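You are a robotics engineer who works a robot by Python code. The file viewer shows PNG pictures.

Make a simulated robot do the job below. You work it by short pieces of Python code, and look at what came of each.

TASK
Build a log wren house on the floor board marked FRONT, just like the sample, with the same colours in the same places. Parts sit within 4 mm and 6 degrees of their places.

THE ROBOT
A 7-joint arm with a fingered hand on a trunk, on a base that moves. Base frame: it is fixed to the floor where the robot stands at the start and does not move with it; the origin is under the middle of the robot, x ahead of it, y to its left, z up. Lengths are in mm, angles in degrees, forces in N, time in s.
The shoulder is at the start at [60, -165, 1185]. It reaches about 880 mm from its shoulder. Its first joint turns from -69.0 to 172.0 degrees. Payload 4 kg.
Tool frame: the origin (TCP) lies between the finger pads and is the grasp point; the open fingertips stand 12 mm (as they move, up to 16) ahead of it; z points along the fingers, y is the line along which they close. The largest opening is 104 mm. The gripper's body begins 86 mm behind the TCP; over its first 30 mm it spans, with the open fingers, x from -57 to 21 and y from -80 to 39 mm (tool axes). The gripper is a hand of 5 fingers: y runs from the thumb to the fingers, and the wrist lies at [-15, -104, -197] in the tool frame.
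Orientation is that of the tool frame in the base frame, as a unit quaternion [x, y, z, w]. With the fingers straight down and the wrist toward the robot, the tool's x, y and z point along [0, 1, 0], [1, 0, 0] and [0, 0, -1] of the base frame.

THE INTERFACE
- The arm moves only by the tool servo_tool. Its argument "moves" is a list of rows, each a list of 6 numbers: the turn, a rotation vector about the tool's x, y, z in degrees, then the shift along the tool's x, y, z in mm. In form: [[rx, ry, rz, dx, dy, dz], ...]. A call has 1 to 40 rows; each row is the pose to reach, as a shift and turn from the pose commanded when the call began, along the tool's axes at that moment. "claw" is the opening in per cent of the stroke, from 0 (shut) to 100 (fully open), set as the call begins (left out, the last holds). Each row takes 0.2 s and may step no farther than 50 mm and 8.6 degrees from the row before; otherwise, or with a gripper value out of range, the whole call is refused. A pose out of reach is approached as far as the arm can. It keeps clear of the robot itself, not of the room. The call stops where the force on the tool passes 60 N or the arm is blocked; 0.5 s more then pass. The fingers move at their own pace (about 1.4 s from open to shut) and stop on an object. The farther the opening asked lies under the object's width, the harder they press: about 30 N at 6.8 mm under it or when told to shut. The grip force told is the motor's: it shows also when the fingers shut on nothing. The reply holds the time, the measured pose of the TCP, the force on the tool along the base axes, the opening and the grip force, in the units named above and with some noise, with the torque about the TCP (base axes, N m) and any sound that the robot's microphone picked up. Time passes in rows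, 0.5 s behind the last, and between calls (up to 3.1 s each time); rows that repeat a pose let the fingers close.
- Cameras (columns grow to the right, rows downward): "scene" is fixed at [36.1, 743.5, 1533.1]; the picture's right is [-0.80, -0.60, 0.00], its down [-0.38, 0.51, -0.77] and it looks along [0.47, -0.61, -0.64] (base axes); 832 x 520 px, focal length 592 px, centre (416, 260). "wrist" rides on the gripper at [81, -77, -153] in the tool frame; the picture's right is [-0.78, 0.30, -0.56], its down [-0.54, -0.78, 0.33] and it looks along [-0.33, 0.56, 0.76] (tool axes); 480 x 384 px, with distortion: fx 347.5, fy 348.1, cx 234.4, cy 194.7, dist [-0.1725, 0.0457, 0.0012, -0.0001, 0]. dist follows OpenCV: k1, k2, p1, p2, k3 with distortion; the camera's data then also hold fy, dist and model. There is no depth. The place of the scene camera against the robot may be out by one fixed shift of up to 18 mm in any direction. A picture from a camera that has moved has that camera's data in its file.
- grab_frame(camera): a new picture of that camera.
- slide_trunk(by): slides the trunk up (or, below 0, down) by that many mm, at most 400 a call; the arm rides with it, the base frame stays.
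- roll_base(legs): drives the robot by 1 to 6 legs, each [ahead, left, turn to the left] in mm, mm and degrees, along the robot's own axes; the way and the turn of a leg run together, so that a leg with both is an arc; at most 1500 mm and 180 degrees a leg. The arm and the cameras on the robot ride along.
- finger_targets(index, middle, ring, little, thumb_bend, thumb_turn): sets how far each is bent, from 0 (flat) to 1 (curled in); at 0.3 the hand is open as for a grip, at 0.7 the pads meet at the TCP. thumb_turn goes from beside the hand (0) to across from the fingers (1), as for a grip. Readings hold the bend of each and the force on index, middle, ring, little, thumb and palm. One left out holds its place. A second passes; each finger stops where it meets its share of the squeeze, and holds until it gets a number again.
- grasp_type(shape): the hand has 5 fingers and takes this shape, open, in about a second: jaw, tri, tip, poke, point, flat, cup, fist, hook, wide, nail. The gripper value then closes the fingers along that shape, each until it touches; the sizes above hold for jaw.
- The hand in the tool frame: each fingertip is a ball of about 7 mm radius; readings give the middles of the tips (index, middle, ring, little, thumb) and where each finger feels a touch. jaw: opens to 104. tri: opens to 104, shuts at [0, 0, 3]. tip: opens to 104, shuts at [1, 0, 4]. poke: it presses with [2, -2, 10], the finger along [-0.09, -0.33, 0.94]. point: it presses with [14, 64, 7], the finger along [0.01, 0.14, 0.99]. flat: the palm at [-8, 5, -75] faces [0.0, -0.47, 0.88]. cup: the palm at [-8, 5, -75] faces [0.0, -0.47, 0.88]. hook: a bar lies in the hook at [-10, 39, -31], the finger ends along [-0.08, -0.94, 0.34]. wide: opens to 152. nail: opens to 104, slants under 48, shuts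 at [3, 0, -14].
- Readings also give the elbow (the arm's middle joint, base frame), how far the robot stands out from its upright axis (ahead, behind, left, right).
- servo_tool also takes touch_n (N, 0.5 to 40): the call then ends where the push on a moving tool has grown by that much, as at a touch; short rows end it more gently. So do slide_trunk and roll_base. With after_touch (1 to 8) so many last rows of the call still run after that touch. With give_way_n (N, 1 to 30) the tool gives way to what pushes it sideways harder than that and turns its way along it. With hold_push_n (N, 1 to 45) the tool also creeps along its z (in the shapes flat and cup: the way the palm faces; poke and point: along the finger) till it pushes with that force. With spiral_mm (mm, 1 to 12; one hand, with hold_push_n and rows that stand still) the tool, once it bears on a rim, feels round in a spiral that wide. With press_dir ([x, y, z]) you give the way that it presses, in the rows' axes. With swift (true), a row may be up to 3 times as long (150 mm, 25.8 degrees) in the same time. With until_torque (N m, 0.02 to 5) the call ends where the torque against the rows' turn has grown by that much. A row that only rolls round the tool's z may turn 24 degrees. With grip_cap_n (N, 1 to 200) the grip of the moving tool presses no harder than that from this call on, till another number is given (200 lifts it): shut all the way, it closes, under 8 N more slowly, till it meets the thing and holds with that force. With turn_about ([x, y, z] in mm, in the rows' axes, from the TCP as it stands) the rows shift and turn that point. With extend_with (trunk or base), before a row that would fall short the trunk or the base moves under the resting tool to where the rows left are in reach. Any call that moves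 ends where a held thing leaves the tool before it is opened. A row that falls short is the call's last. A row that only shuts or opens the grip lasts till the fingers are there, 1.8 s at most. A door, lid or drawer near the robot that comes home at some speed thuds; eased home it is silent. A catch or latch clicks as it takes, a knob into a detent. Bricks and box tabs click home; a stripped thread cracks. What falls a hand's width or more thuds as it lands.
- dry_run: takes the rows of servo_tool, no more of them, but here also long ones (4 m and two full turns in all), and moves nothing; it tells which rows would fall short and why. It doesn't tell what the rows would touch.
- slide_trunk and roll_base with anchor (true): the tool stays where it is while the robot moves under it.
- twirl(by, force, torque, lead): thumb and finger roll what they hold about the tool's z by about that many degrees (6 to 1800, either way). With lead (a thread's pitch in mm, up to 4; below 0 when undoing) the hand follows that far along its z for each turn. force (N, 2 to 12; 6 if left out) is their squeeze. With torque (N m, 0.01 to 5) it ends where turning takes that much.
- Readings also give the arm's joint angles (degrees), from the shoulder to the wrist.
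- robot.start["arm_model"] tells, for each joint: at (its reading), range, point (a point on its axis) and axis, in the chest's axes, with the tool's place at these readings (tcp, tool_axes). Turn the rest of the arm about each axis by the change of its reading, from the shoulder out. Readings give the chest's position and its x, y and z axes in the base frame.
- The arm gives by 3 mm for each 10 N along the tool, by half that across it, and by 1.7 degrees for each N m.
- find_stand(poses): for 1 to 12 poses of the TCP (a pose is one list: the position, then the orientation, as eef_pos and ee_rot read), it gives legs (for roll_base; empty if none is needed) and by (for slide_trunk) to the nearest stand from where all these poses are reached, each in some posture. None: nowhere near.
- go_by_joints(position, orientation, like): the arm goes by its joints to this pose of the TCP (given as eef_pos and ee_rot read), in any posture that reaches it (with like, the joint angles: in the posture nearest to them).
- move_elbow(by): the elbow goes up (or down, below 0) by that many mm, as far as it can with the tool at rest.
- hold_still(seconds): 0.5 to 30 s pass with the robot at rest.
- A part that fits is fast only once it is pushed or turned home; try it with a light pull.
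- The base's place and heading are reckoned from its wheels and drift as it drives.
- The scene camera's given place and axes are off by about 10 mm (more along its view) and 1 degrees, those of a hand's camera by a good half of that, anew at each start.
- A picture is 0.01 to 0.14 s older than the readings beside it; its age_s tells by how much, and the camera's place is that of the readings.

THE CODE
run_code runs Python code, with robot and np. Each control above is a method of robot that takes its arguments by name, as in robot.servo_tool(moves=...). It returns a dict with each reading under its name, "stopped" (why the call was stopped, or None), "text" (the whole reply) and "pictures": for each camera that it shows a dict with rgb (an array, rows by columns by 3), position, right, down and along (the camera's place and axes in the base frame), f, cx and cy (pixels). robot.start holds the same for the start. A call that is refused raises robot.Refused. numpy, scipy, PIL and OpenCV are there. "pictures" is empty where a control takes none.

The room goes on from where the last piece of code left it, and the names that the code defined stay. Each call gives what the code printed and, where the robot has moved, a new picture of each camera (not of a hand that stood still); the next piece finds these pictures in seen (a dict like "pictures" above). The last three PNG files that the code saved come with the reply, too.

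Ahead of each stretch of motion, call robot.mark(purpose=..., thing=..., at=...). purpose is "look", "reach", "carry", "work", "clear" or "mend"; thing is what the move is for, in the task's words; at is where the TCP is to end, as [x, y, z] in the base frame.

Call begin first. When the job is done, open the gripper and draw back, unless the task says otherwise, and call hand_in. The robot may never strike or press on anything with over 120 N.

Request:
begin()

```text
The code runs in /workdir/runs/start0.
clock: 0.0
eef_pos: [467.3, -462.7, 1071.4]
ee_rot: [0.707, 0.707, -0.001, -0.001]
ft_force: [-0.4, 0.9, 0.1]
moment: [0.0, 0.0, 0.02]
finger_gap: 103.8
finger_force: 0.1
shape: jaw
bend: [0.3, 0.3, 0.3, 0.3, 0.3, 0.97]
finger forces: [0.1, 0.0, 0.0, 0.1, 0.0, 0.0]
fingertips: [[6.1, 58.0, 3.2], [-11.2, 59.1, 3.8], [-29.0, 58.3, 0.0], [-42.4, 56.8, -18.5], [-0.1, -59.5, 1.9]]
joint angles: [73.9, 95.0, -60.2, 103.7, 88.2, -66.5, 10.1]
elbow: [50.7, -504.1, 1198.5]
trunk travel left (down, up): [-680.0, 230.0]
robot x, y, heading: [-1.7, 1.5, -0.2]
stands out: [543.0, 240.0, 240.0, 567.0]
chest position: [1.9, -5.3, 1186.2]
chest axes: [[1.0, 0.0, -0.0012], [0.0, 1.0, 0.0042], [0.0012, -0.0042, 1.0]]
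at 0 s; pictures: scene, wrist
```

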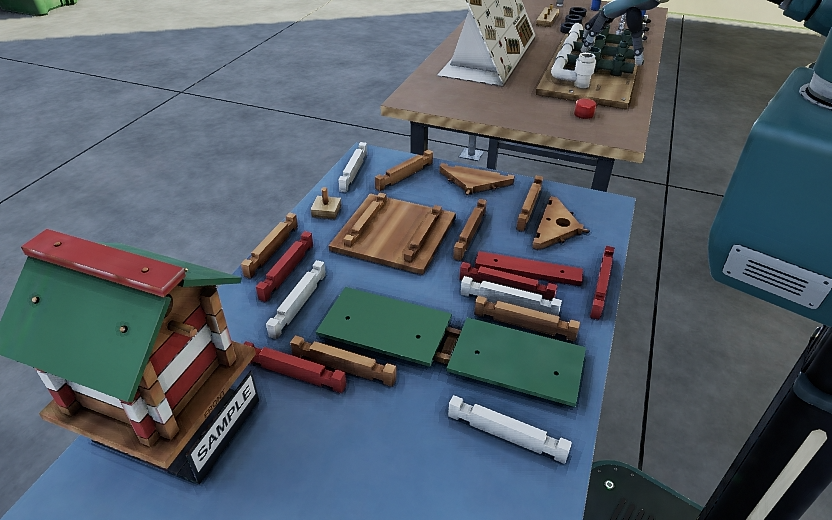

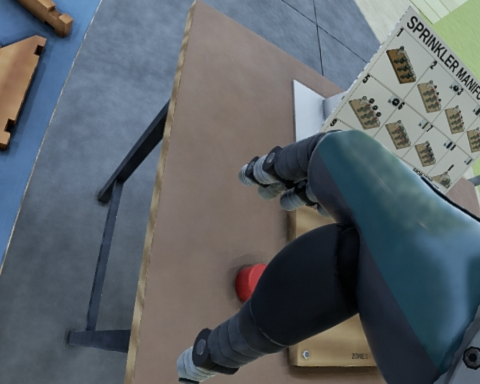

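```python
import numpy as np, cv2
from PIL import Image
print(robot.start.keys())
for k,v in robot.start.items():
    if k not in('pictures','text'): print(k,v)
P=robot.start['pictures']
for c in P:
    print(c,{k:v for k,v in P[c].items() if k!='rgb'})
def crop(img,box,s,name):
    im=Image.fromarray(img).crop(box); im=im.resize((im.width*s,im.height*s),Image.LANCZOS); im.save(name)
sc=P['scene']['rgb']
crop(sc,(0,210,280,500),4,'a.png')
crop(sc,(230,130,640,330),4,'b.png')
crop(sc,(230,270,640,480),4,'c.png')
```

```text
dict_keys(['stopped', 'text', 'clock', 'eef_pos', 'ee_rot', 'ft_force', 'moment', 'finger_gap', 'finger_force', 'shape', 'bend', 'finger forces', 'fingertips', 'joint angles', 'elbow', 'trunk travel left (down, up)', 'robot x, y, heading', 'stands out', 'chest position', 'chest axes', 'pictures', 'arm_model'])
stopped None
clock 0.0
eef_pos [467.3, -462.7, 1071.4]
ee_rot [0.707, 0.707, -0.001, -0.001]
ft_force [-0.4, 0.9, 0.1]
moment [0.0, 0.0, 0.02]
finger_gap 103.8
finger_force 0.1
shape jaw
bend [0.3, 0.3, 0.3, 0.3, 0.3, 0.97]
finger forces [0.1, 0.0, 0.0, 0.1, 0.0, 0.0]
fingertips [[6.1, 58.0, 3.2], [-11.2, 59.1, 3.8], [-29.0, 58.3, 0.0], [-42.4, 56.8, -18.5], [-0.1, -59.5, 1.9]]
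joint angles [73.9, 95.0, -60.2, 103.7, 88.2, -66.5, 10.1]
elbow [50.7, -504.1, 1198.5]
trunk travel left (down, up) [-680.0, 230.0]
robot x, y, heading [-1.7, 1.5, -0.2]
stands out [543.0, 240.0, 240.0, 567.0]
chest position [1.9, -5.3, 1186.2]
chest axes [[1.0, 0.0, -0.0012], [0.0, 1.0, 0.0042], [0.0012, -0.0042, 1.0]]
arm_model {'at': [73.87, 94.99, -60.24, 103.68, 88.21, -66.49, 10.12], 'range': [[-66.0, 170.0], [-23.0, 147.0], [-147.0, 147.0], [2.0, 144.0], [-164.0, 164.0], [-115.0, 115.0], [-172.0, 172.0]], 'point': [[58.6, -90.0, 0.4], [58.6, -160.0, 0.7], [50.1, -261.6, 3.5], [49.6, -500.2, 15.0], [150.9, -503.2, 39.7], [359.9, -467.6, 88.6], [393.1, -468.0, 44.7]], 'axis': [[0.0, -1.0, 0.0042], [-0.2766, -0.004, -0.961], [-0.0835, -0.9961, 0.0282], [-0.2351, 0.0472, 0.9708], [0.9606, 0.1633, 0.2247], [0.1405, -0.9835, 0.1141], [0.603, -0.0064, -0.7977]], 'slides': [False, False, False, False, False, False, False], 'tcp': [464.6, -454.2, -108.6], 'tool_axes': [[-0.0004, 1.0, -0.0083], [1.0, 0.0004, 0.0015], [0.0015, -0.0083, -1.0]]}
scene {'position': array([  36.1,  743.5, 1533.1]), 'right': array([-0.7973, -0.6036,  0.    ]), 'down': array([-0.3848,  0.5083, -0.7704]), 'along': array([ 0.465 , -0.6143, -0.6375]), 'f': 591.8, 'cx': 416.0, 'cy': 260.0, 'age_s': 0.078}
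wrist {'position': array([ 390.7, -382. , 1223.6]), 'right': array([ 0.2958, -0.7763,  0.5566]), 'down': array([-0.7769, -0.5345, -0.3327]), 'along': array([ 0.5558, -0.3341, -0.7612]), 'f': 347.5, 'cx': 234.4, 'cy': 194.7, 'fy': 348.1, 'dist': array([-1.725e-01,  4.570e-02,  1.200e-03, -1.000e-04,  0.000e+00]), 'model': 'radial', 'age_s': 0.023}
at 0 s; pictures: a.png, b.png, c.png
```

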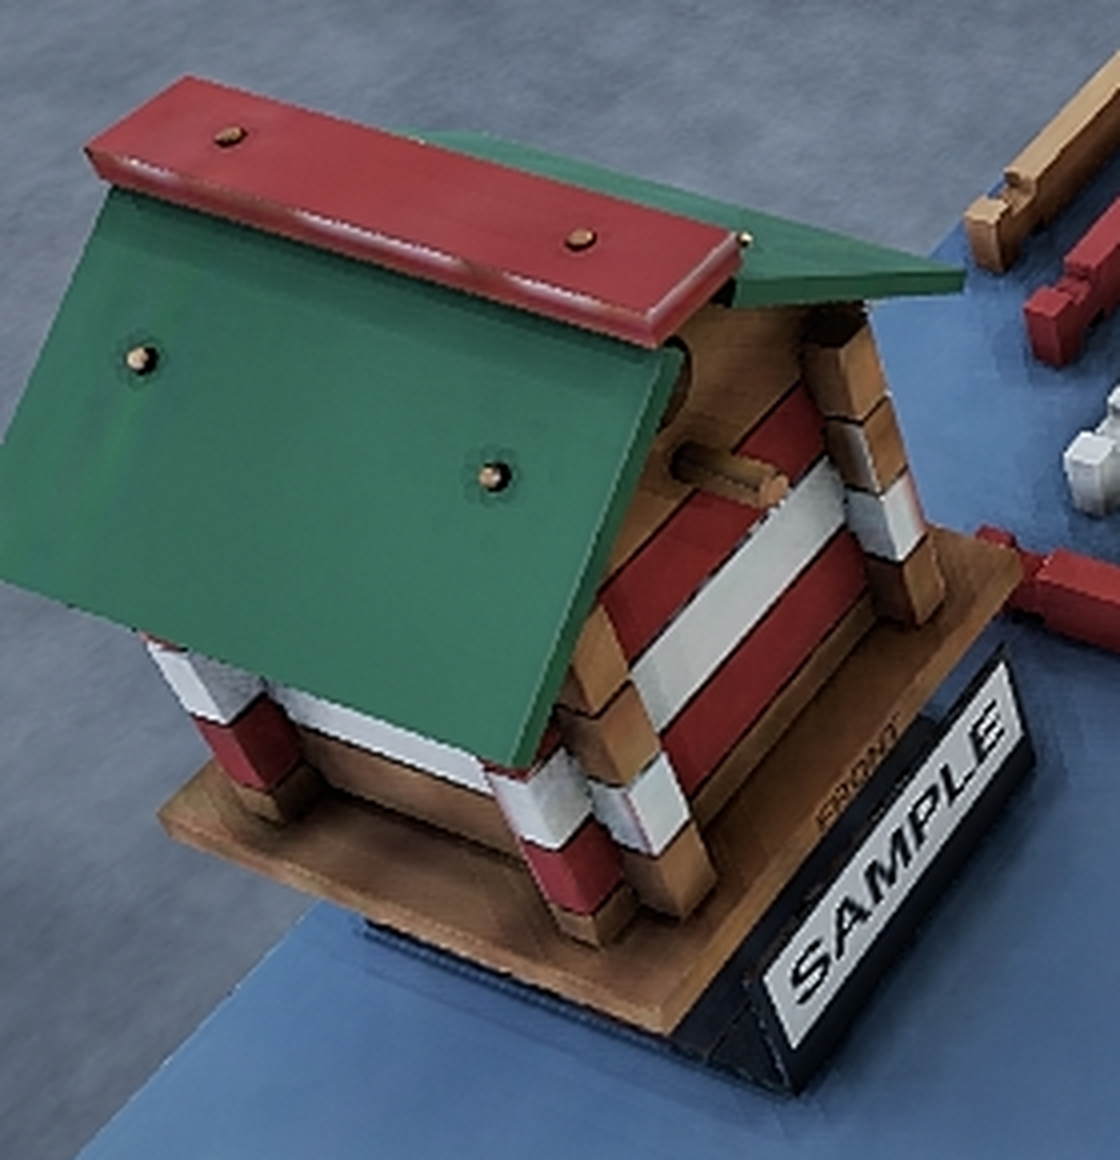

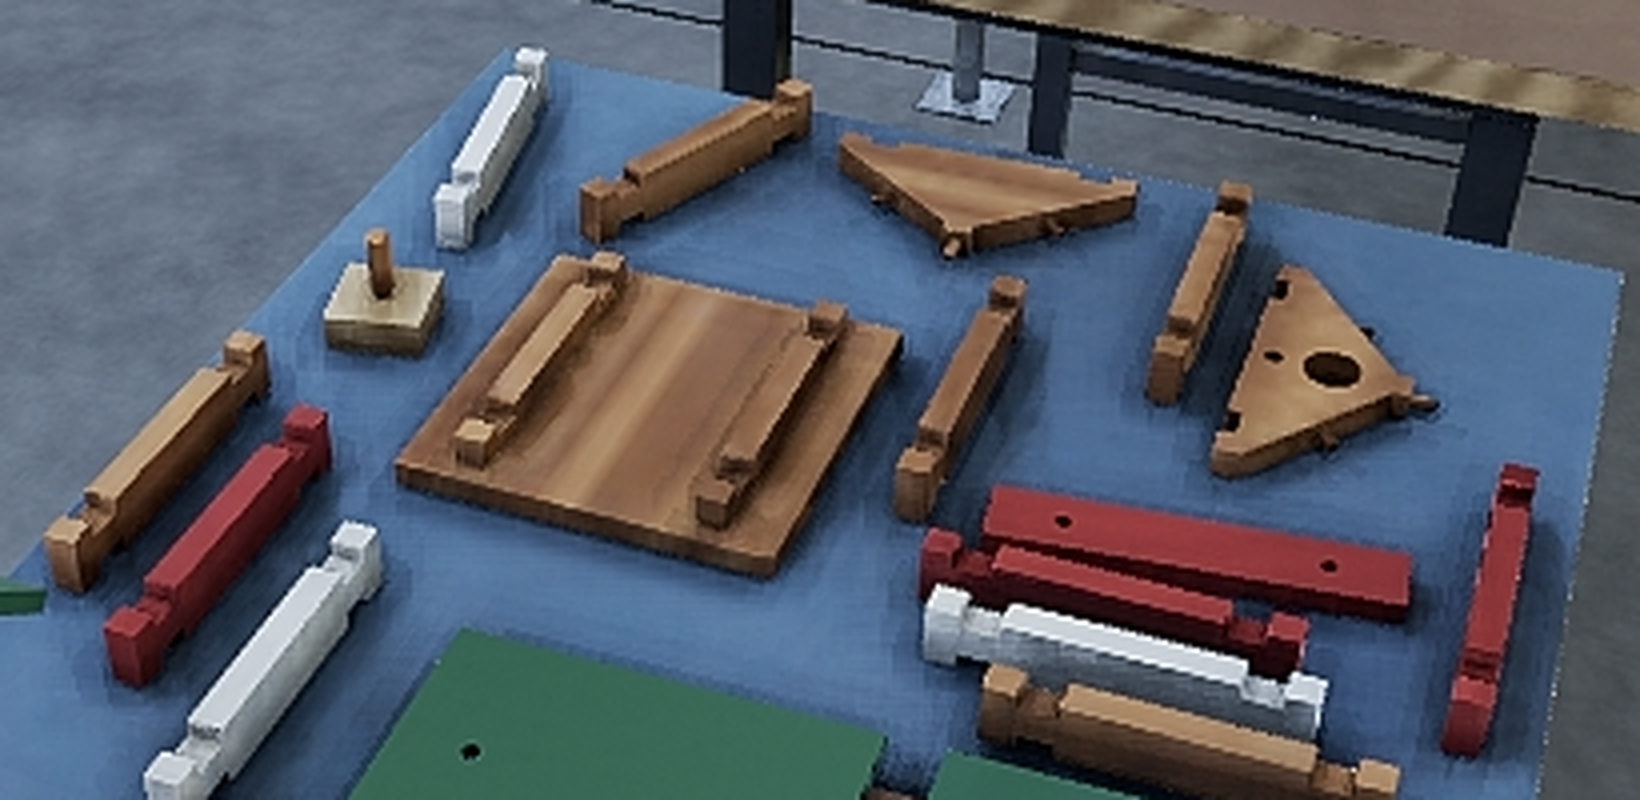

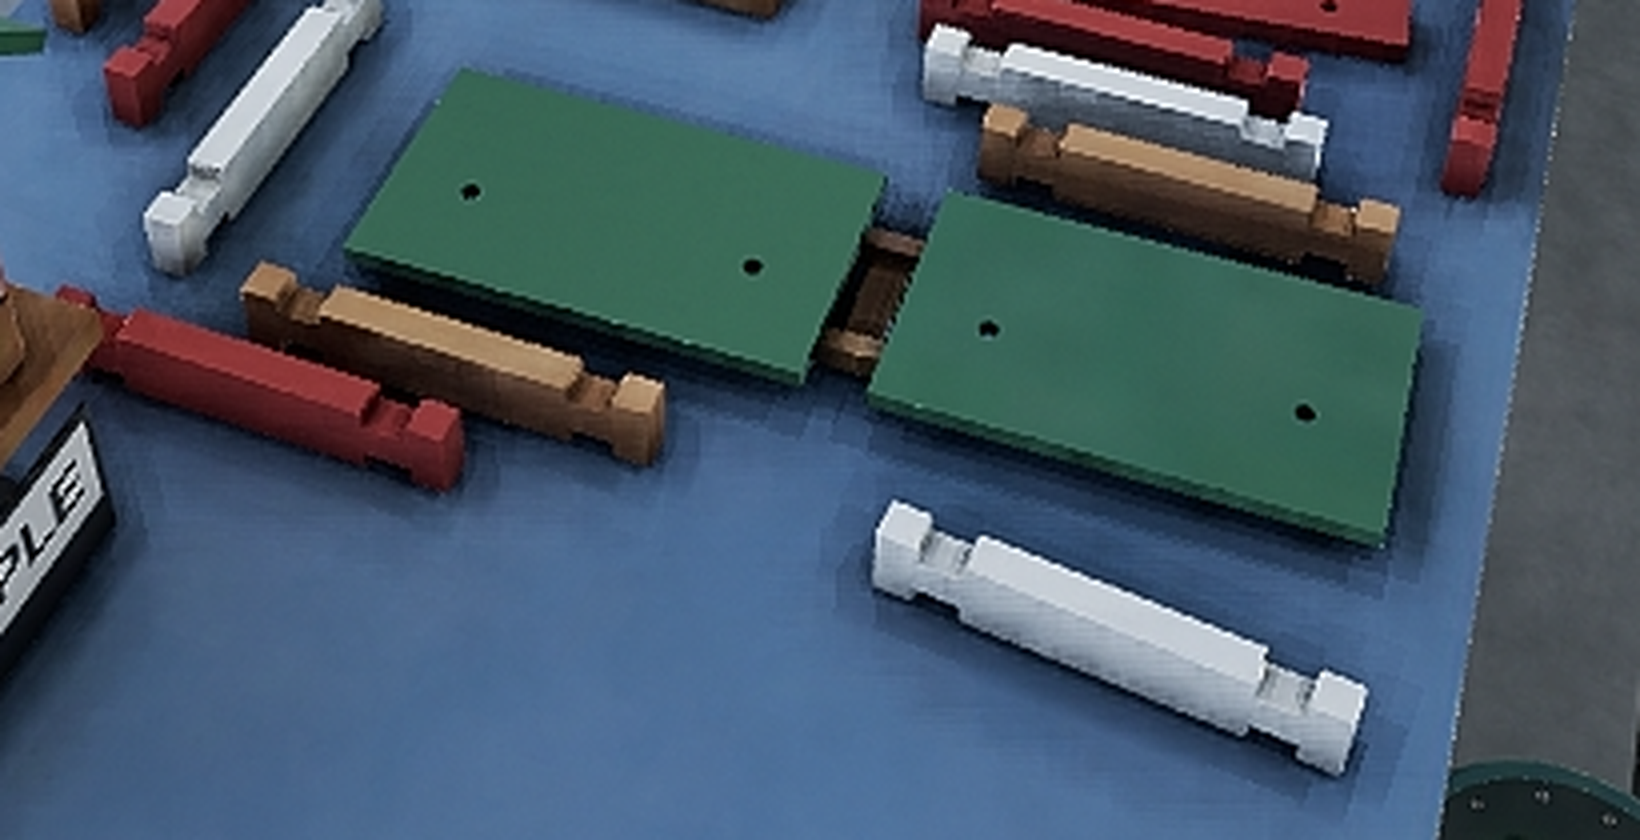

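```python
import time
from scipy.spatial.transform import Rotation as Rot, Slerp
from scipy.optimize import least_squares
np.set_printoptions(precision=2,suppress=True,linewidth=160)
def grab(cam,n=1):
    acc=None
    for i in range(n):
        r=robot.grab_frame(camera=cam); p=r['pictures'][cam]
        acc=p['rgb'].astype(float) if acc is None else acc+p['rgb']
    q=dict(p); q['rgb']=np.clip(acc/n,0,255).round().astype(np.uint8); q['r']={k:v for k,v in r.items() if k!='pictures'}
    return q
t=time.time()
S0=grab('scene',12); W0=grab('wrist',6)
print(time.time()-t, S0['r'])
def crop(img,box,s,name,gain=1.0,grid=None):
    im=Image.fromarray(np.clip(255*(img/255.)**(1/gain),0,255).astype(np.uint8)).crop(box); im=im.resize((int(im.width*s),int(im.height*s)),Image.BICUBIC)
    if grid:
        a=np.array(im)
        for x in range((box[0]//grid+1)*grid,box[2],grid):
            X=int((x-box[0]+.5)*s); cv2.line(a,(X,0),(X,8),(255,255,0),1); cv2.putText(a,str(x),(X-12,20),0,0.4,(255,255,0),1)
        for y in range((box[1]//grid+1)*grid,box[3],grid):
            Y=int((y-box[1]+.5)*s); cv2.line(a,(0,Y),(8,Y),(255,255,0),1); cv2.putText(a,str(y),(10,Y+4),0,0.4,(255,255,0),1)
        im=Image.fromarray(a)
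    im.save(name)
crop(S0['rgb'],(0,210,280,500),4,'a.png',1.5,20)
crop(S0['rgb'],(410,140,630,280),7,'b.png',1.3,20)
crop(W0['rgb'],(0,0,160,200),5,'c.png',1.3,20)
import os; print(os.getcwd(), os.cpu_count())
```

```text
4.202614068984985 {'stopped': None, 'text': 'taken', 'taken': ''}
/workdir/runs/start0 2
at 0 s; pictures: a.png, b.png, c.png
```

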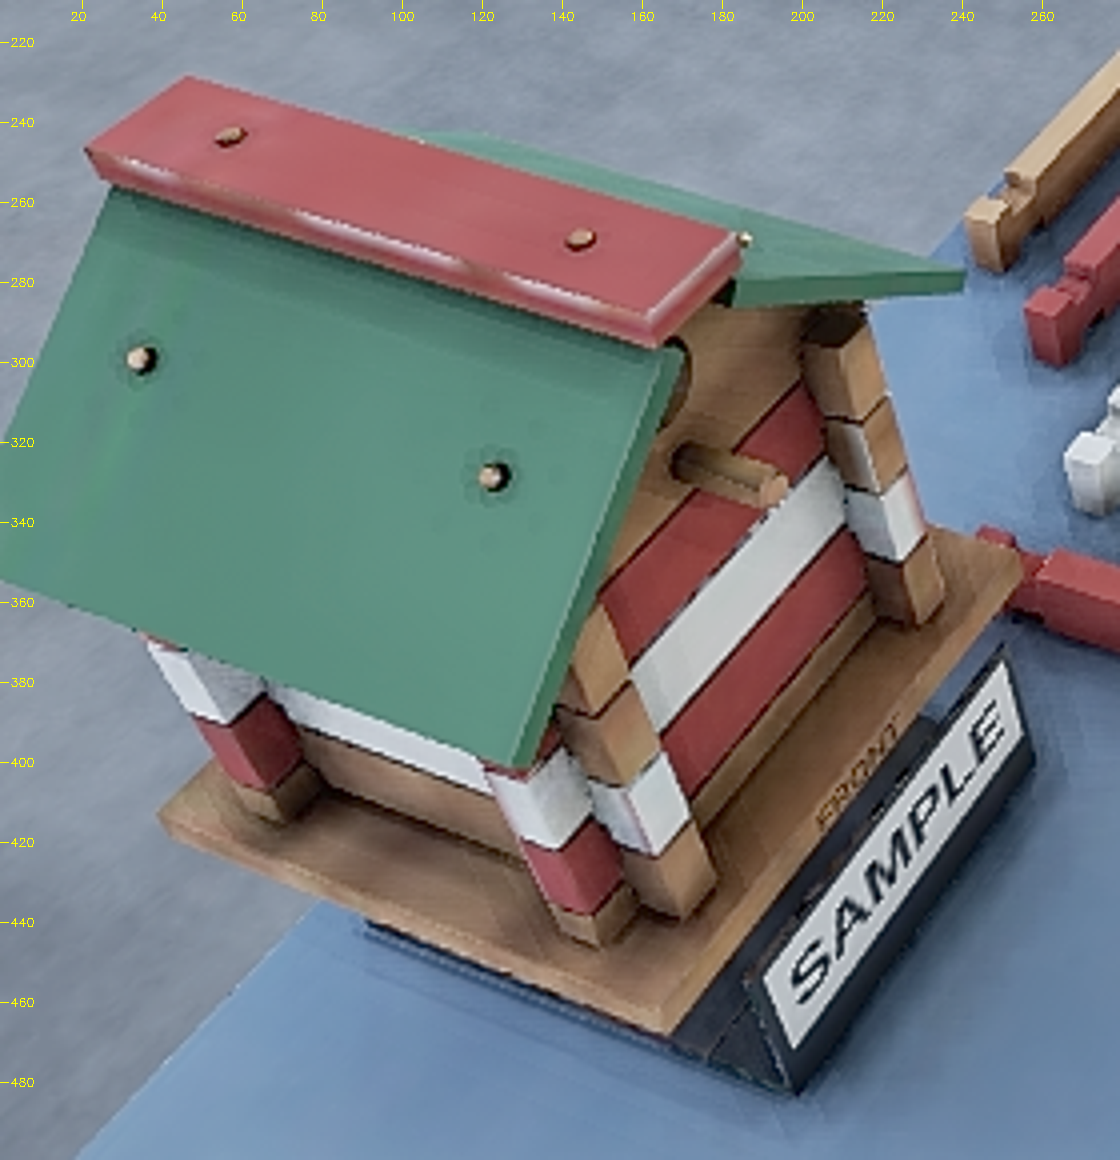

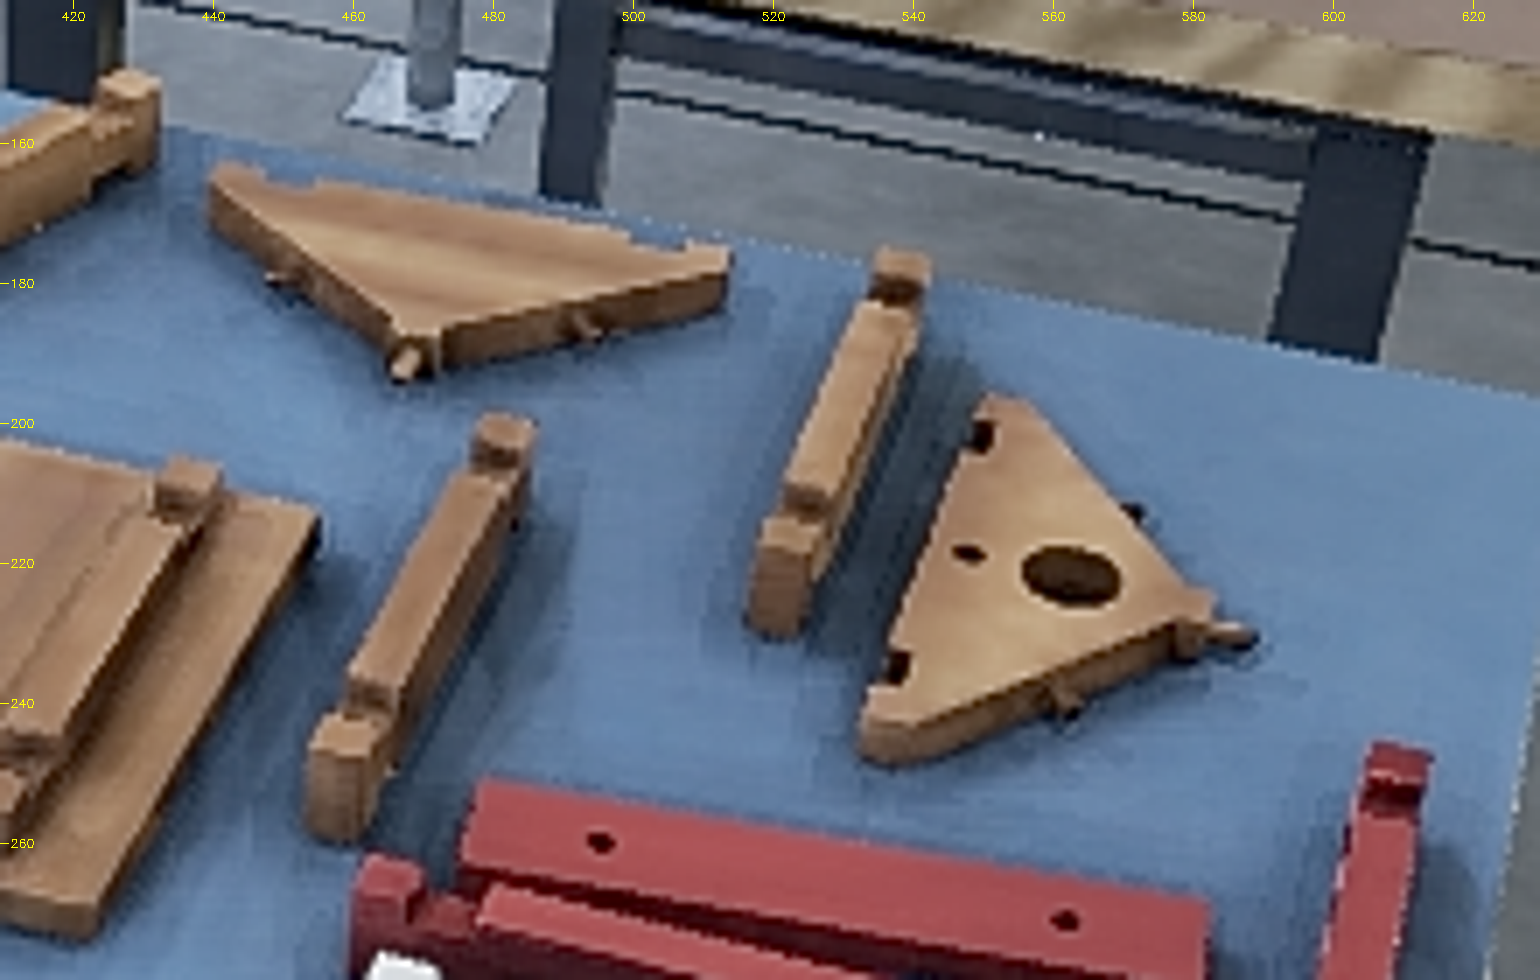

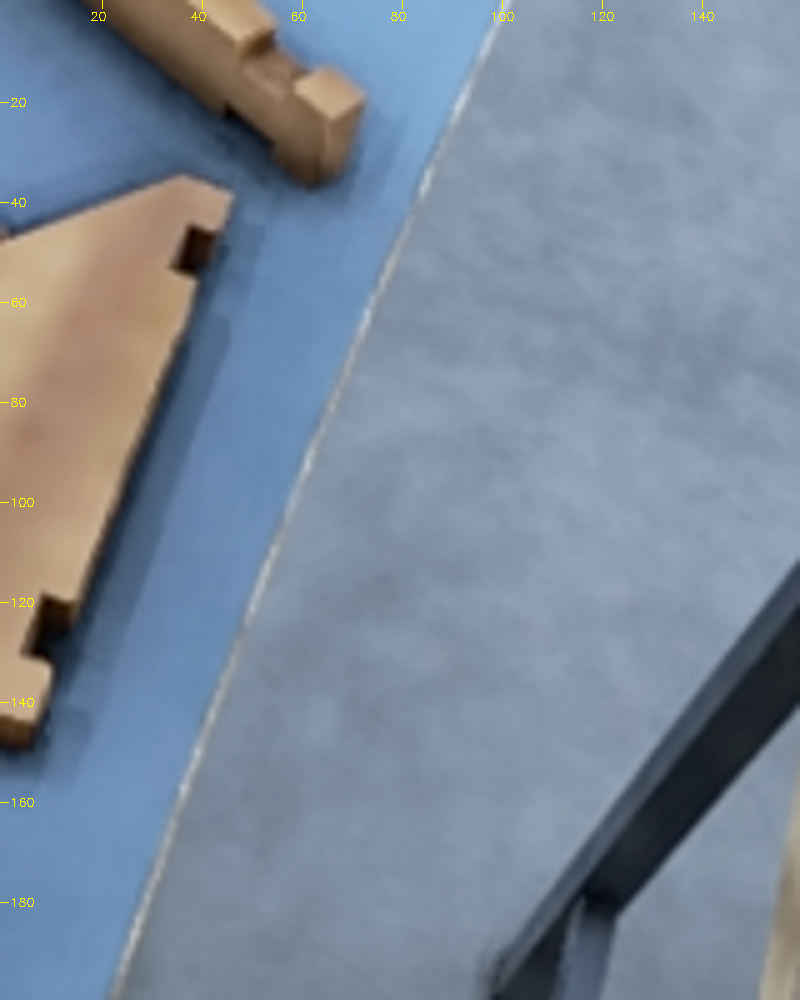

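```python
def camR(c): return np.array([c['right'],c['down'],c['along']],float)
def ray(c,uv):
    uv=np.atleast_2d(np.array(uv,float))
    if 'dist' in c and c['dist'] is not None:
        K=np.array([[c['f'],0,c['cx']],[0,c['fy'],c['cy']],[0,0,1]])
        n=cv2.undistortPointsIter(uv.reshape(-1,1,2),K,np.array(c['dist'],float),None,None,(3,50,1e-10)).reshape(-1,2)
    else: n=(uv-[c['cx'],c['cy']])/c['f']
    d=np.c_[n,np.ones(len(n))]@camR(c)
    return d/np.linalg.norm(d,axis=1)[:,None]
def proj(c,X):
    X=np.atleast_2d(np.array(X,float)); q=(X-c['position'])@camR(c).T
    x=q[:,0]/q[:,2]; y=q[:,1]/q[:,2]
    if 'dist' in c and c['dist'] is not None:
        k1,k2,p1,p2,k3=c['dist']; r2=x*x+y*y; k=1+k1*r2+k2*r2*r2
        x,y=x*k+2*p1*x*y+p2*(r2+2*x*x), y*k+p1*(r2+2*y*y)+2*p2*x*y
        return np.c_[c['f']*x+c['cx'],c['fy']*y+c['cy']]
    return np.c_[c['f']*x+c['cx'],c['f']*y+c['cy']]
def onz(c,uv,z):
    d=ray(c,uv); t=(z-c['position'][2])/d[:,2]; return c['position']+d*t[:,None]
def tri(obs):
    A=np.zeros((3,3));b=np.zeros(3)
    for c,uv in obs:
        d=ray(c,uv)[0]; M=np.eye(3)-np.outer(d,d); A+=M;b+=M@c['position']
    X=np.linalg.solve(A,b); return X,[np.round(proj(c,X)[0]-uv,1) for c,uv in obs]
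print(tri([(S0,(441.6,162.5)),(W0,(46,39))]))
print(tri([(S0,(514.2,175.2)),(W0,(6,144))]))
print(tri([(S0,(428,152)),(W0,(65.5,18))]))
```

```text
(array([ 696.96, -225.36,  850.04]), [array([ 0. , -0.1]), array([-0. ,  0.1])])
(array([ 544.49, -279.92,  849.28]), [array([-1.6, -1.2]), array([-1.8,  3.8])])
(array([ 735.14, -225.87,  863.01]), [array([0.2, 0.2]), array([ 0.3, -0.4])])
at 0 s; pictures: none, as the robot has not moved
```

```python
def ortho(c,z,x0,x1,y0,y1,s,name=None,gain=1.2,grid=50):
    # picture: up = +x, left = +y
    H=int((x1-x0)*s);W=int((y1-y0)*s)
    xs=x1-(np.arange(H)+.5)/s; ys=y1-(np.arange(W)+.5)/s
    X,Y=np.meshgrid(xs,ys,indexing='ij'); Pp=np.c_[X.ravel(),Y.ravel(),np.full(X.size,z)]
    uv=proj(c,Pp).astype(np.float32)
    q=(Pp-c['position'])@camR(c).T; bad=(q[:,2]<=0)|((q[:,0]**2+q[:,1]**2)>1.4*q[:,2]**2); uv[bad]=-100
    a=cv2.remap(c['rgb'],uv[:,0].reshape(H,W),uv[:,1].reshape(H,W),cv2.INTER_CUBIC)
    a=np.clip(255*(a/255.)**(1/gain),0,255).astype(np.uint8)
    if grid:
        ov=a.copy()
        for x in range(int(np.ceil(x0/grid))*grid,int(x1),grid):
            r=int((x1-x)*s); cv2.line(ov,(0,r),(W,r),(255,255,0),1); cv2.putText(a,str(x),(2,r-2),0,0.45,(255,255,0),1);cv2.putText(ov,str(x),(2,r-2),0,0.45,(255,255,0),1)
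        for y in range(int(np.ceil(y0/grid))*grid,int(y1),grid):
            r=int((y1-y)*s); cv2.line(ov,(r,0),(r,H),(255,255,0),1); cv2.putText(a,str(y),(r+2,12),0,0.45,(255,255,0),1);cv2.putText(ov,str(y),(r+2,12),0,0.45,(255,255,0),1)
        a=cv2.addWeighted(a,.7,ov,.3,0)
    if name: Image.fromarray(a).save(name)
    return a
ortho(S0,860,200,950,-320,700,1.5,'a.png');
crop(S0['rgb'],(300,135,480,285),8,'b.png',1.3,20)
```

```text
at 0 s; pictures: a.png, b.png
```

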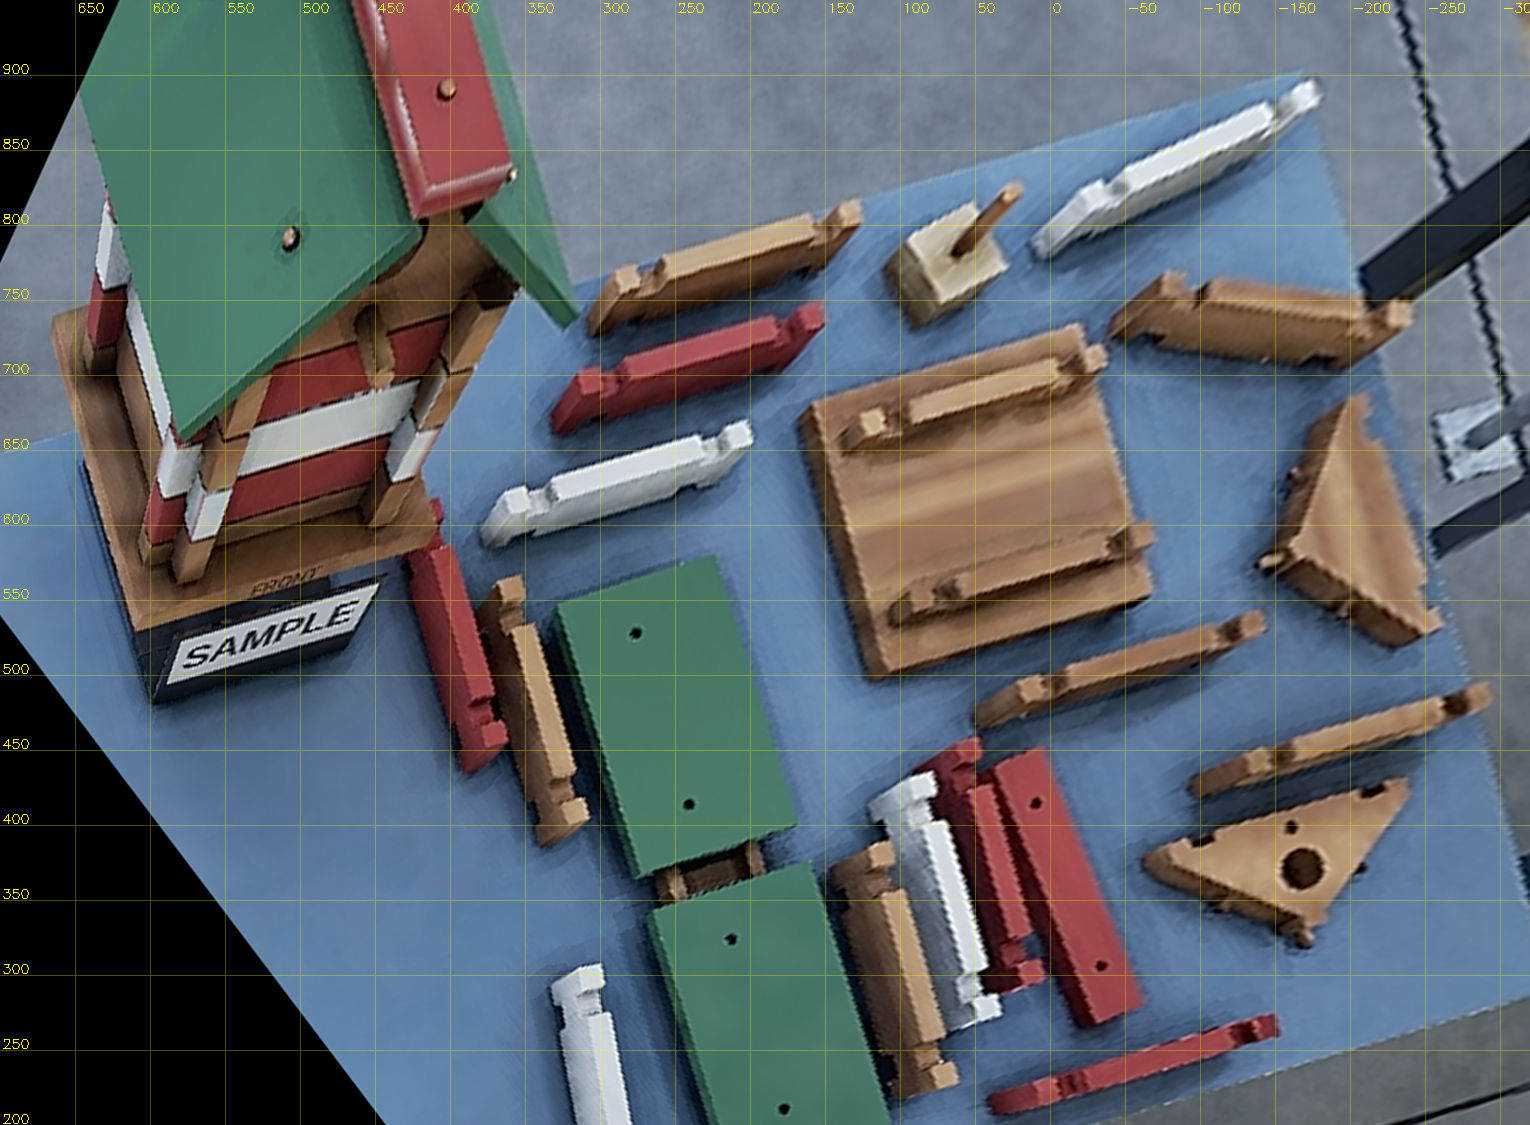

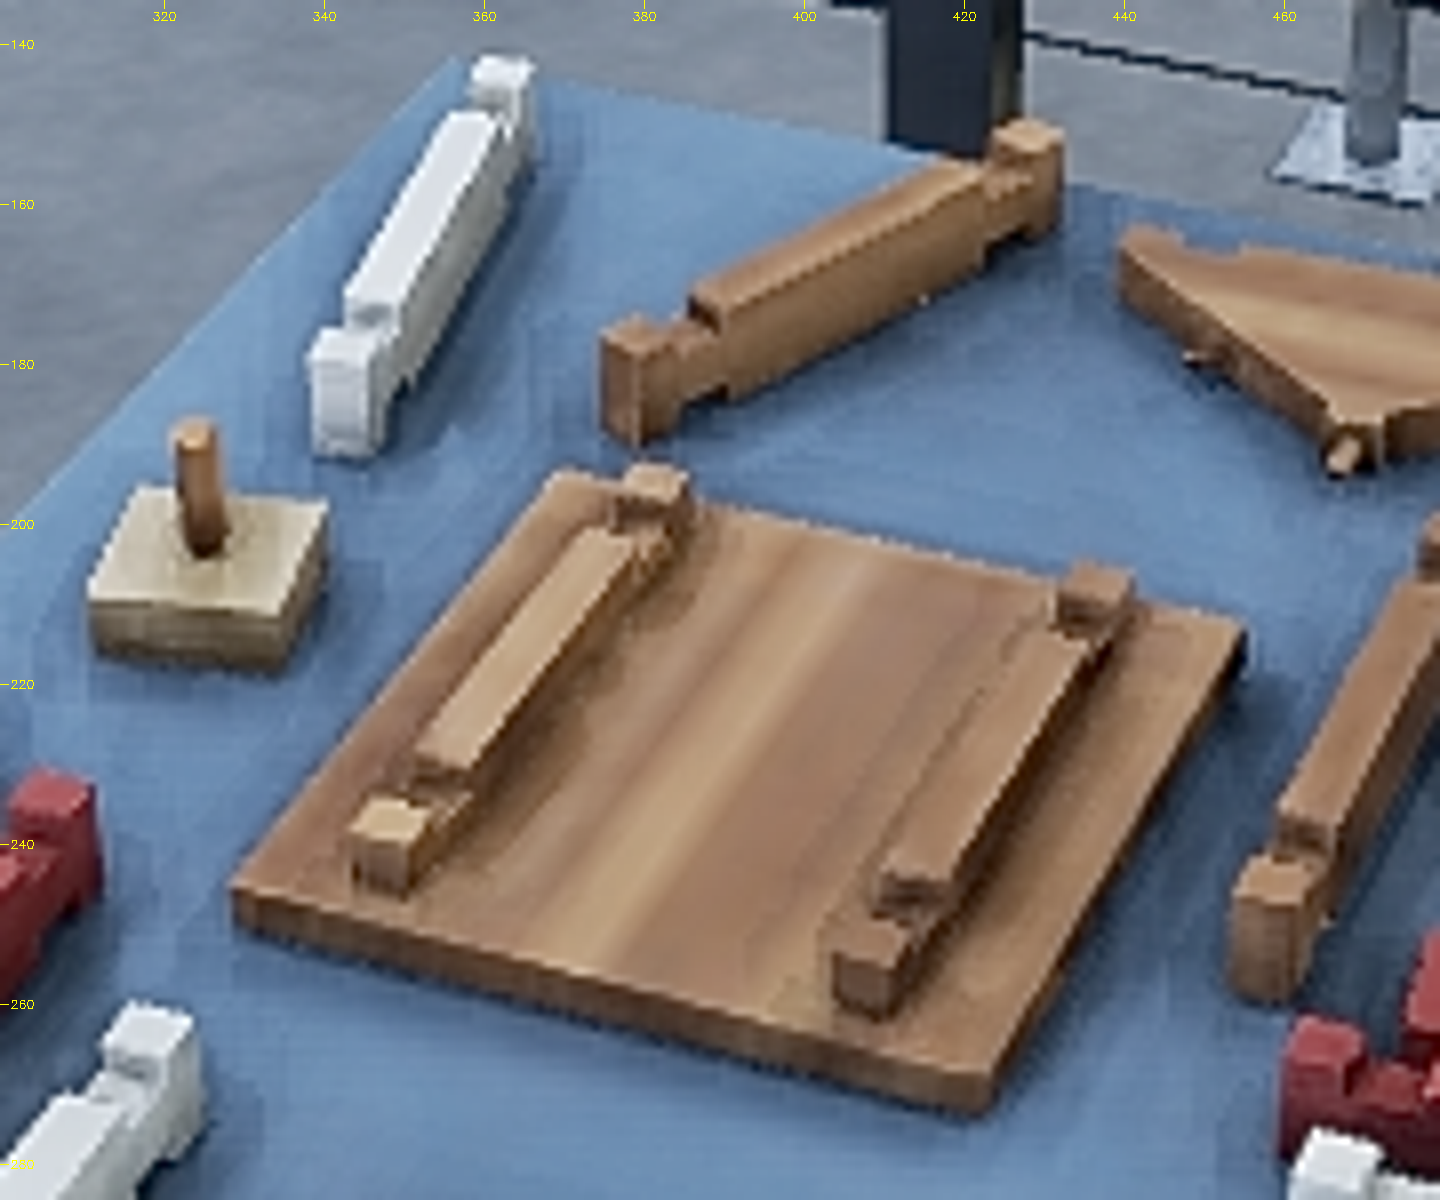

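```python
AM=robot.start['arm_model']
q0=np.array(AM['at']); PT=np.array(AM['point']); AX=np.array(AM['axis']); AX/=np.linalg.norm(AX,axis=1)[:,None]; RG=np.array(AM['range'])
def orth(M):
    U,_,V=np.linalg.svd(M); return U@V
T0R=orth(np.array(AM['tool_axes']).T); T0p=np.array(AM['tcp'])
def rodr(a,t):
    K=np.array([[0,-a[2],a[1]],[a[2],0,-a[0]],[-a[1],a[0],0]]); return np.eye(3)+np.sin(t)*K+(1-np.cos(t))*K@K
def fk(q):
    R=np.eye(3);p=np.zeros(3);pts=[];axs=[]
    for i in range(7):
        pts.append(R@PT[i]+p);axs.append(R@AX[i])
        Ri=rodr(AX[i],np.radians(q[i]-q0[i])); p=R@(PT[i]-Ri@PT[i])+p; R=R@Ri
    return R@T0p+p,R@T0R,np.array(pts),np.array(axs)
for q4 in (2,10,20,30,60,90,144):
    q=q0.copy();q[3]=q4;_,_,pts,_=fk(q);print(q4,np.linalg.norm(pts[5]-pts[1]))
def Rz(a): return Rot.from_euler('z',a,degrees=True).as_matrix()
RD=np.array([[0,1,0],[1,0,0],[0,0,-1.]])
def down(psi): return Rz(psi)@RD
def quat(R): return Rot.from_matrix(R).as_quat().tolist()
# torso and column from the scene picture
def ony(c,uv,y):
    d=ray(c,uv); t=(y-c['position'][1])/d[:,1]; return c['position']+d*t[:,None]
for y in (60,100,140): print(y,ony(S0,[(712,275),(760,110),(830,322),(715,510),(810,335)],y))
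print('table edge',onz(S0,[(636,198),(607,400),(586,515),(356,142),(0,515)],835))
print('base',onz(S0,[(594,463),(640,470),(700,515)],250))
items={'W1':(835,-90,25),'B1':(740,-155,-8),'B2':(770,210,16),'R1':(705,235,16),'W2':(635,280,15),'B3':(505,-60,17),'B4':(460,-205,17),'R2':(245,-65,16),'R3':(535,385,105),'B5':(480,335,105),'W3':(220,290,105),'B6':(310,95,105),'W4':(350,60,105),'R4':(375,35,105)}
for k,(x,y,a) in items.items():
    r=robot.find_stand(poses=[[x,y,852]+quat(down(a))]); print(k,r['text'][:200].replace('\n',' | '))
```

```text
2 660.578687996782
10 660.953627621934
20 656.8994938596569
30 647.850685467156
60 591.614220988704
90 495.1201425937403
144 242.67942758697964
60 [[  78.82   60.   1035.96]
 [  98.     60.   1256.81]
 [ -56.4    60.   1033.87]
 [ -61.28   60.    598.9 ]
 [ -46.19   60.   1005.16]]
100 [[  76.32  100.   1065.05]
 [  94.38  100.   1272.97]
 [ -50.99  100.   1063.08]
 [ -55.59  100.    653.57]
 [ -41.37  100.   1036.05]]
140 [[  73.82  140.   1094.15]
 [  90.76  140.   1289.14]
 [ -45.57  140.   1092.3 ]
 [ -49.89  140.    708.25]
 [ -36.56  140.   1066.95]]
table edge [[ 298.04 -374.81  835.  ]
 [ 135.44  156.87  835.  ]
 [  86.62  334.    835.  ]
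 [ 934.26 -200.67  835.  ]
 [ 655.13  764.39  835.  ]]
base [[ 168.71 -140.81  250.  ]
 [  73.67 -189.58  250.  ]
 [ -74.31 -163.04  250.  ]]
W1 legs: [[150.0, 0.0, 0.0], [0.0, 0.0, 15.0]] | by: 0.0
B1 legs: [[75.0, 0.0, 0.0]] | by: 0.0
B2 legs: [[150.0, 150.0, 0.0]] | by: 0.0
R1 legs: [[150.0, 75.0, 0.0]] | by: 0.0
W2 legs: [[75.0, 75.0, 0.0]] | by: -100.0
B3 legs: [] | by: 0.0
B4 legs: [] | by: 0.0
R2 legs: [] | by: 100.0
R3 legs: [[150.0, 150.0, 0.0]] | by: 0.0
B5 legs: [[75.0, 75.0, 0.0]] | by: 0.0
W3 legs: [] | by: 0.0
B6 legs: [] | by: 0.0
W4 legs: [] | by: 0.0
R4 legs: [] | by: 0.0
at 0 s; pictures: scene, wrist
```

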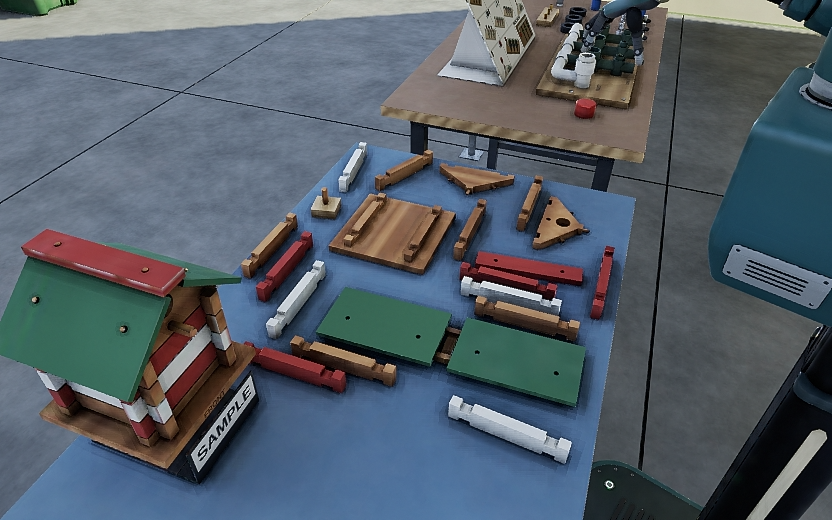

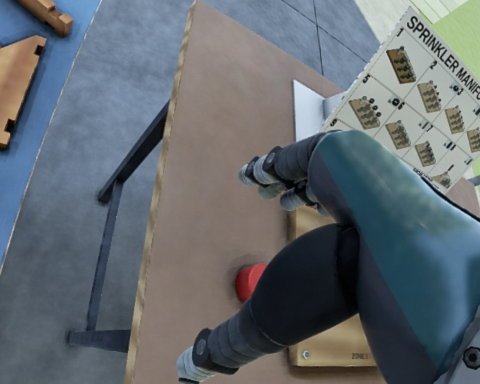

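```python
ST=dict(robot.start)
def curpose(r=None):
    r=r or ST
    return np.array(r['eef_pos'],float),Rot.from_quat(r['ee_rot']).as_matrix()
def rowof(p0,R0,p,R):
    return np.r_[Rot.from_matrix(R0.T@R).as_rotvec(degrees=True),R0.T@(np.array(p)-p0)].tolist()
def dry(poses,start=None):
    p0,R0=start or curpose()
    return robot.dry_run(moves=[rowof(p0,R0,p,R) for p,R in poses])
r=dry([((500,-100,1050),down(15)),((505,-60,852),down(17))]); print(r['text'],r.keys())
r=dry([((500,-100,1050),down(15)),((770,210,852),down(17))]); print(r['text'])
r=dry([((400,-100,1050),down(105)),((245,-65,950),down(196)),((245,-65,852),down(196))]); print(r['text'])
r=dry([((400,-100,1050),down(15)),((245,-65,950),down(16)),((245,-65,852),down(16))]); print(r['text'])
```

```text
every row is in reach
fingertips at the last pose, as now bent (base frame): [[558.0, -37.0, 850.0], [564.0, -53.0, 849.0], [569.0, -69.0, 853.0], [571.0, -84.0, 872.0], [448.0, -77.0, 851.0]] dict_keys(['stopped', 'text', 'every row is in reach', 'fingertips at the last pose, as now bent (base frame)', 'pictures'])
would fall short: row 2 (row 2: joint 2 at its end (1 is at the shoulder); short by 55.0 mm and 0.0 degrees; no clear posture reaches the last pose from here; it does with the base 100.0 mm ahead and 0.0 to the left and the trunk moved by -150.0; with extend_with the robot looks for a place from which the rows are in reach)
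fingertips at the last pose, as now bent (base frame): [[823.0, 233.0, 851.0], [829.0, 217.0, 850.0], [834.0, 201.0, 854.0], [836.0, 186.0, 873.0], [713.0, 193.0, 851.0]]
would fall short: row 2 (row 2: joint 4 at its end (1 is at the shoulder); short by 147.0 mm and 208.0 degrees; another posture of the arm reaches the last pose; with extend_with the robot looks for a place from which the rows are in reach)
fingertips at the last pose, as now bent (base frame): [[190.0, -86.0, 849.0], [185.0, -70.0, 848.0], [180.0, -54.0, 852.0], [178.0, -39.0, 871.0], [301.0, -48.0, 850.0]]
would fall short: row 2, 3 (row 2: joint 4 at its end (1 is at the shoulder); short by 180.0 mm and 1.0 degrees; the last pose is in reach with the trunk moved by 100.0 mm; with extend_with the robot looks for a place from which the rows are in reach)
fingertips at the last pose, as now bent (base frame): [[298.0, -43.0, 849.0], [304.0, -59.0, 848.0], [309.0, -75.0, 852.0], [311.0, -90.0, 871.0], [188.0, -81.0, 850.0]]
at 0 s; pictures: scene, wrist
```

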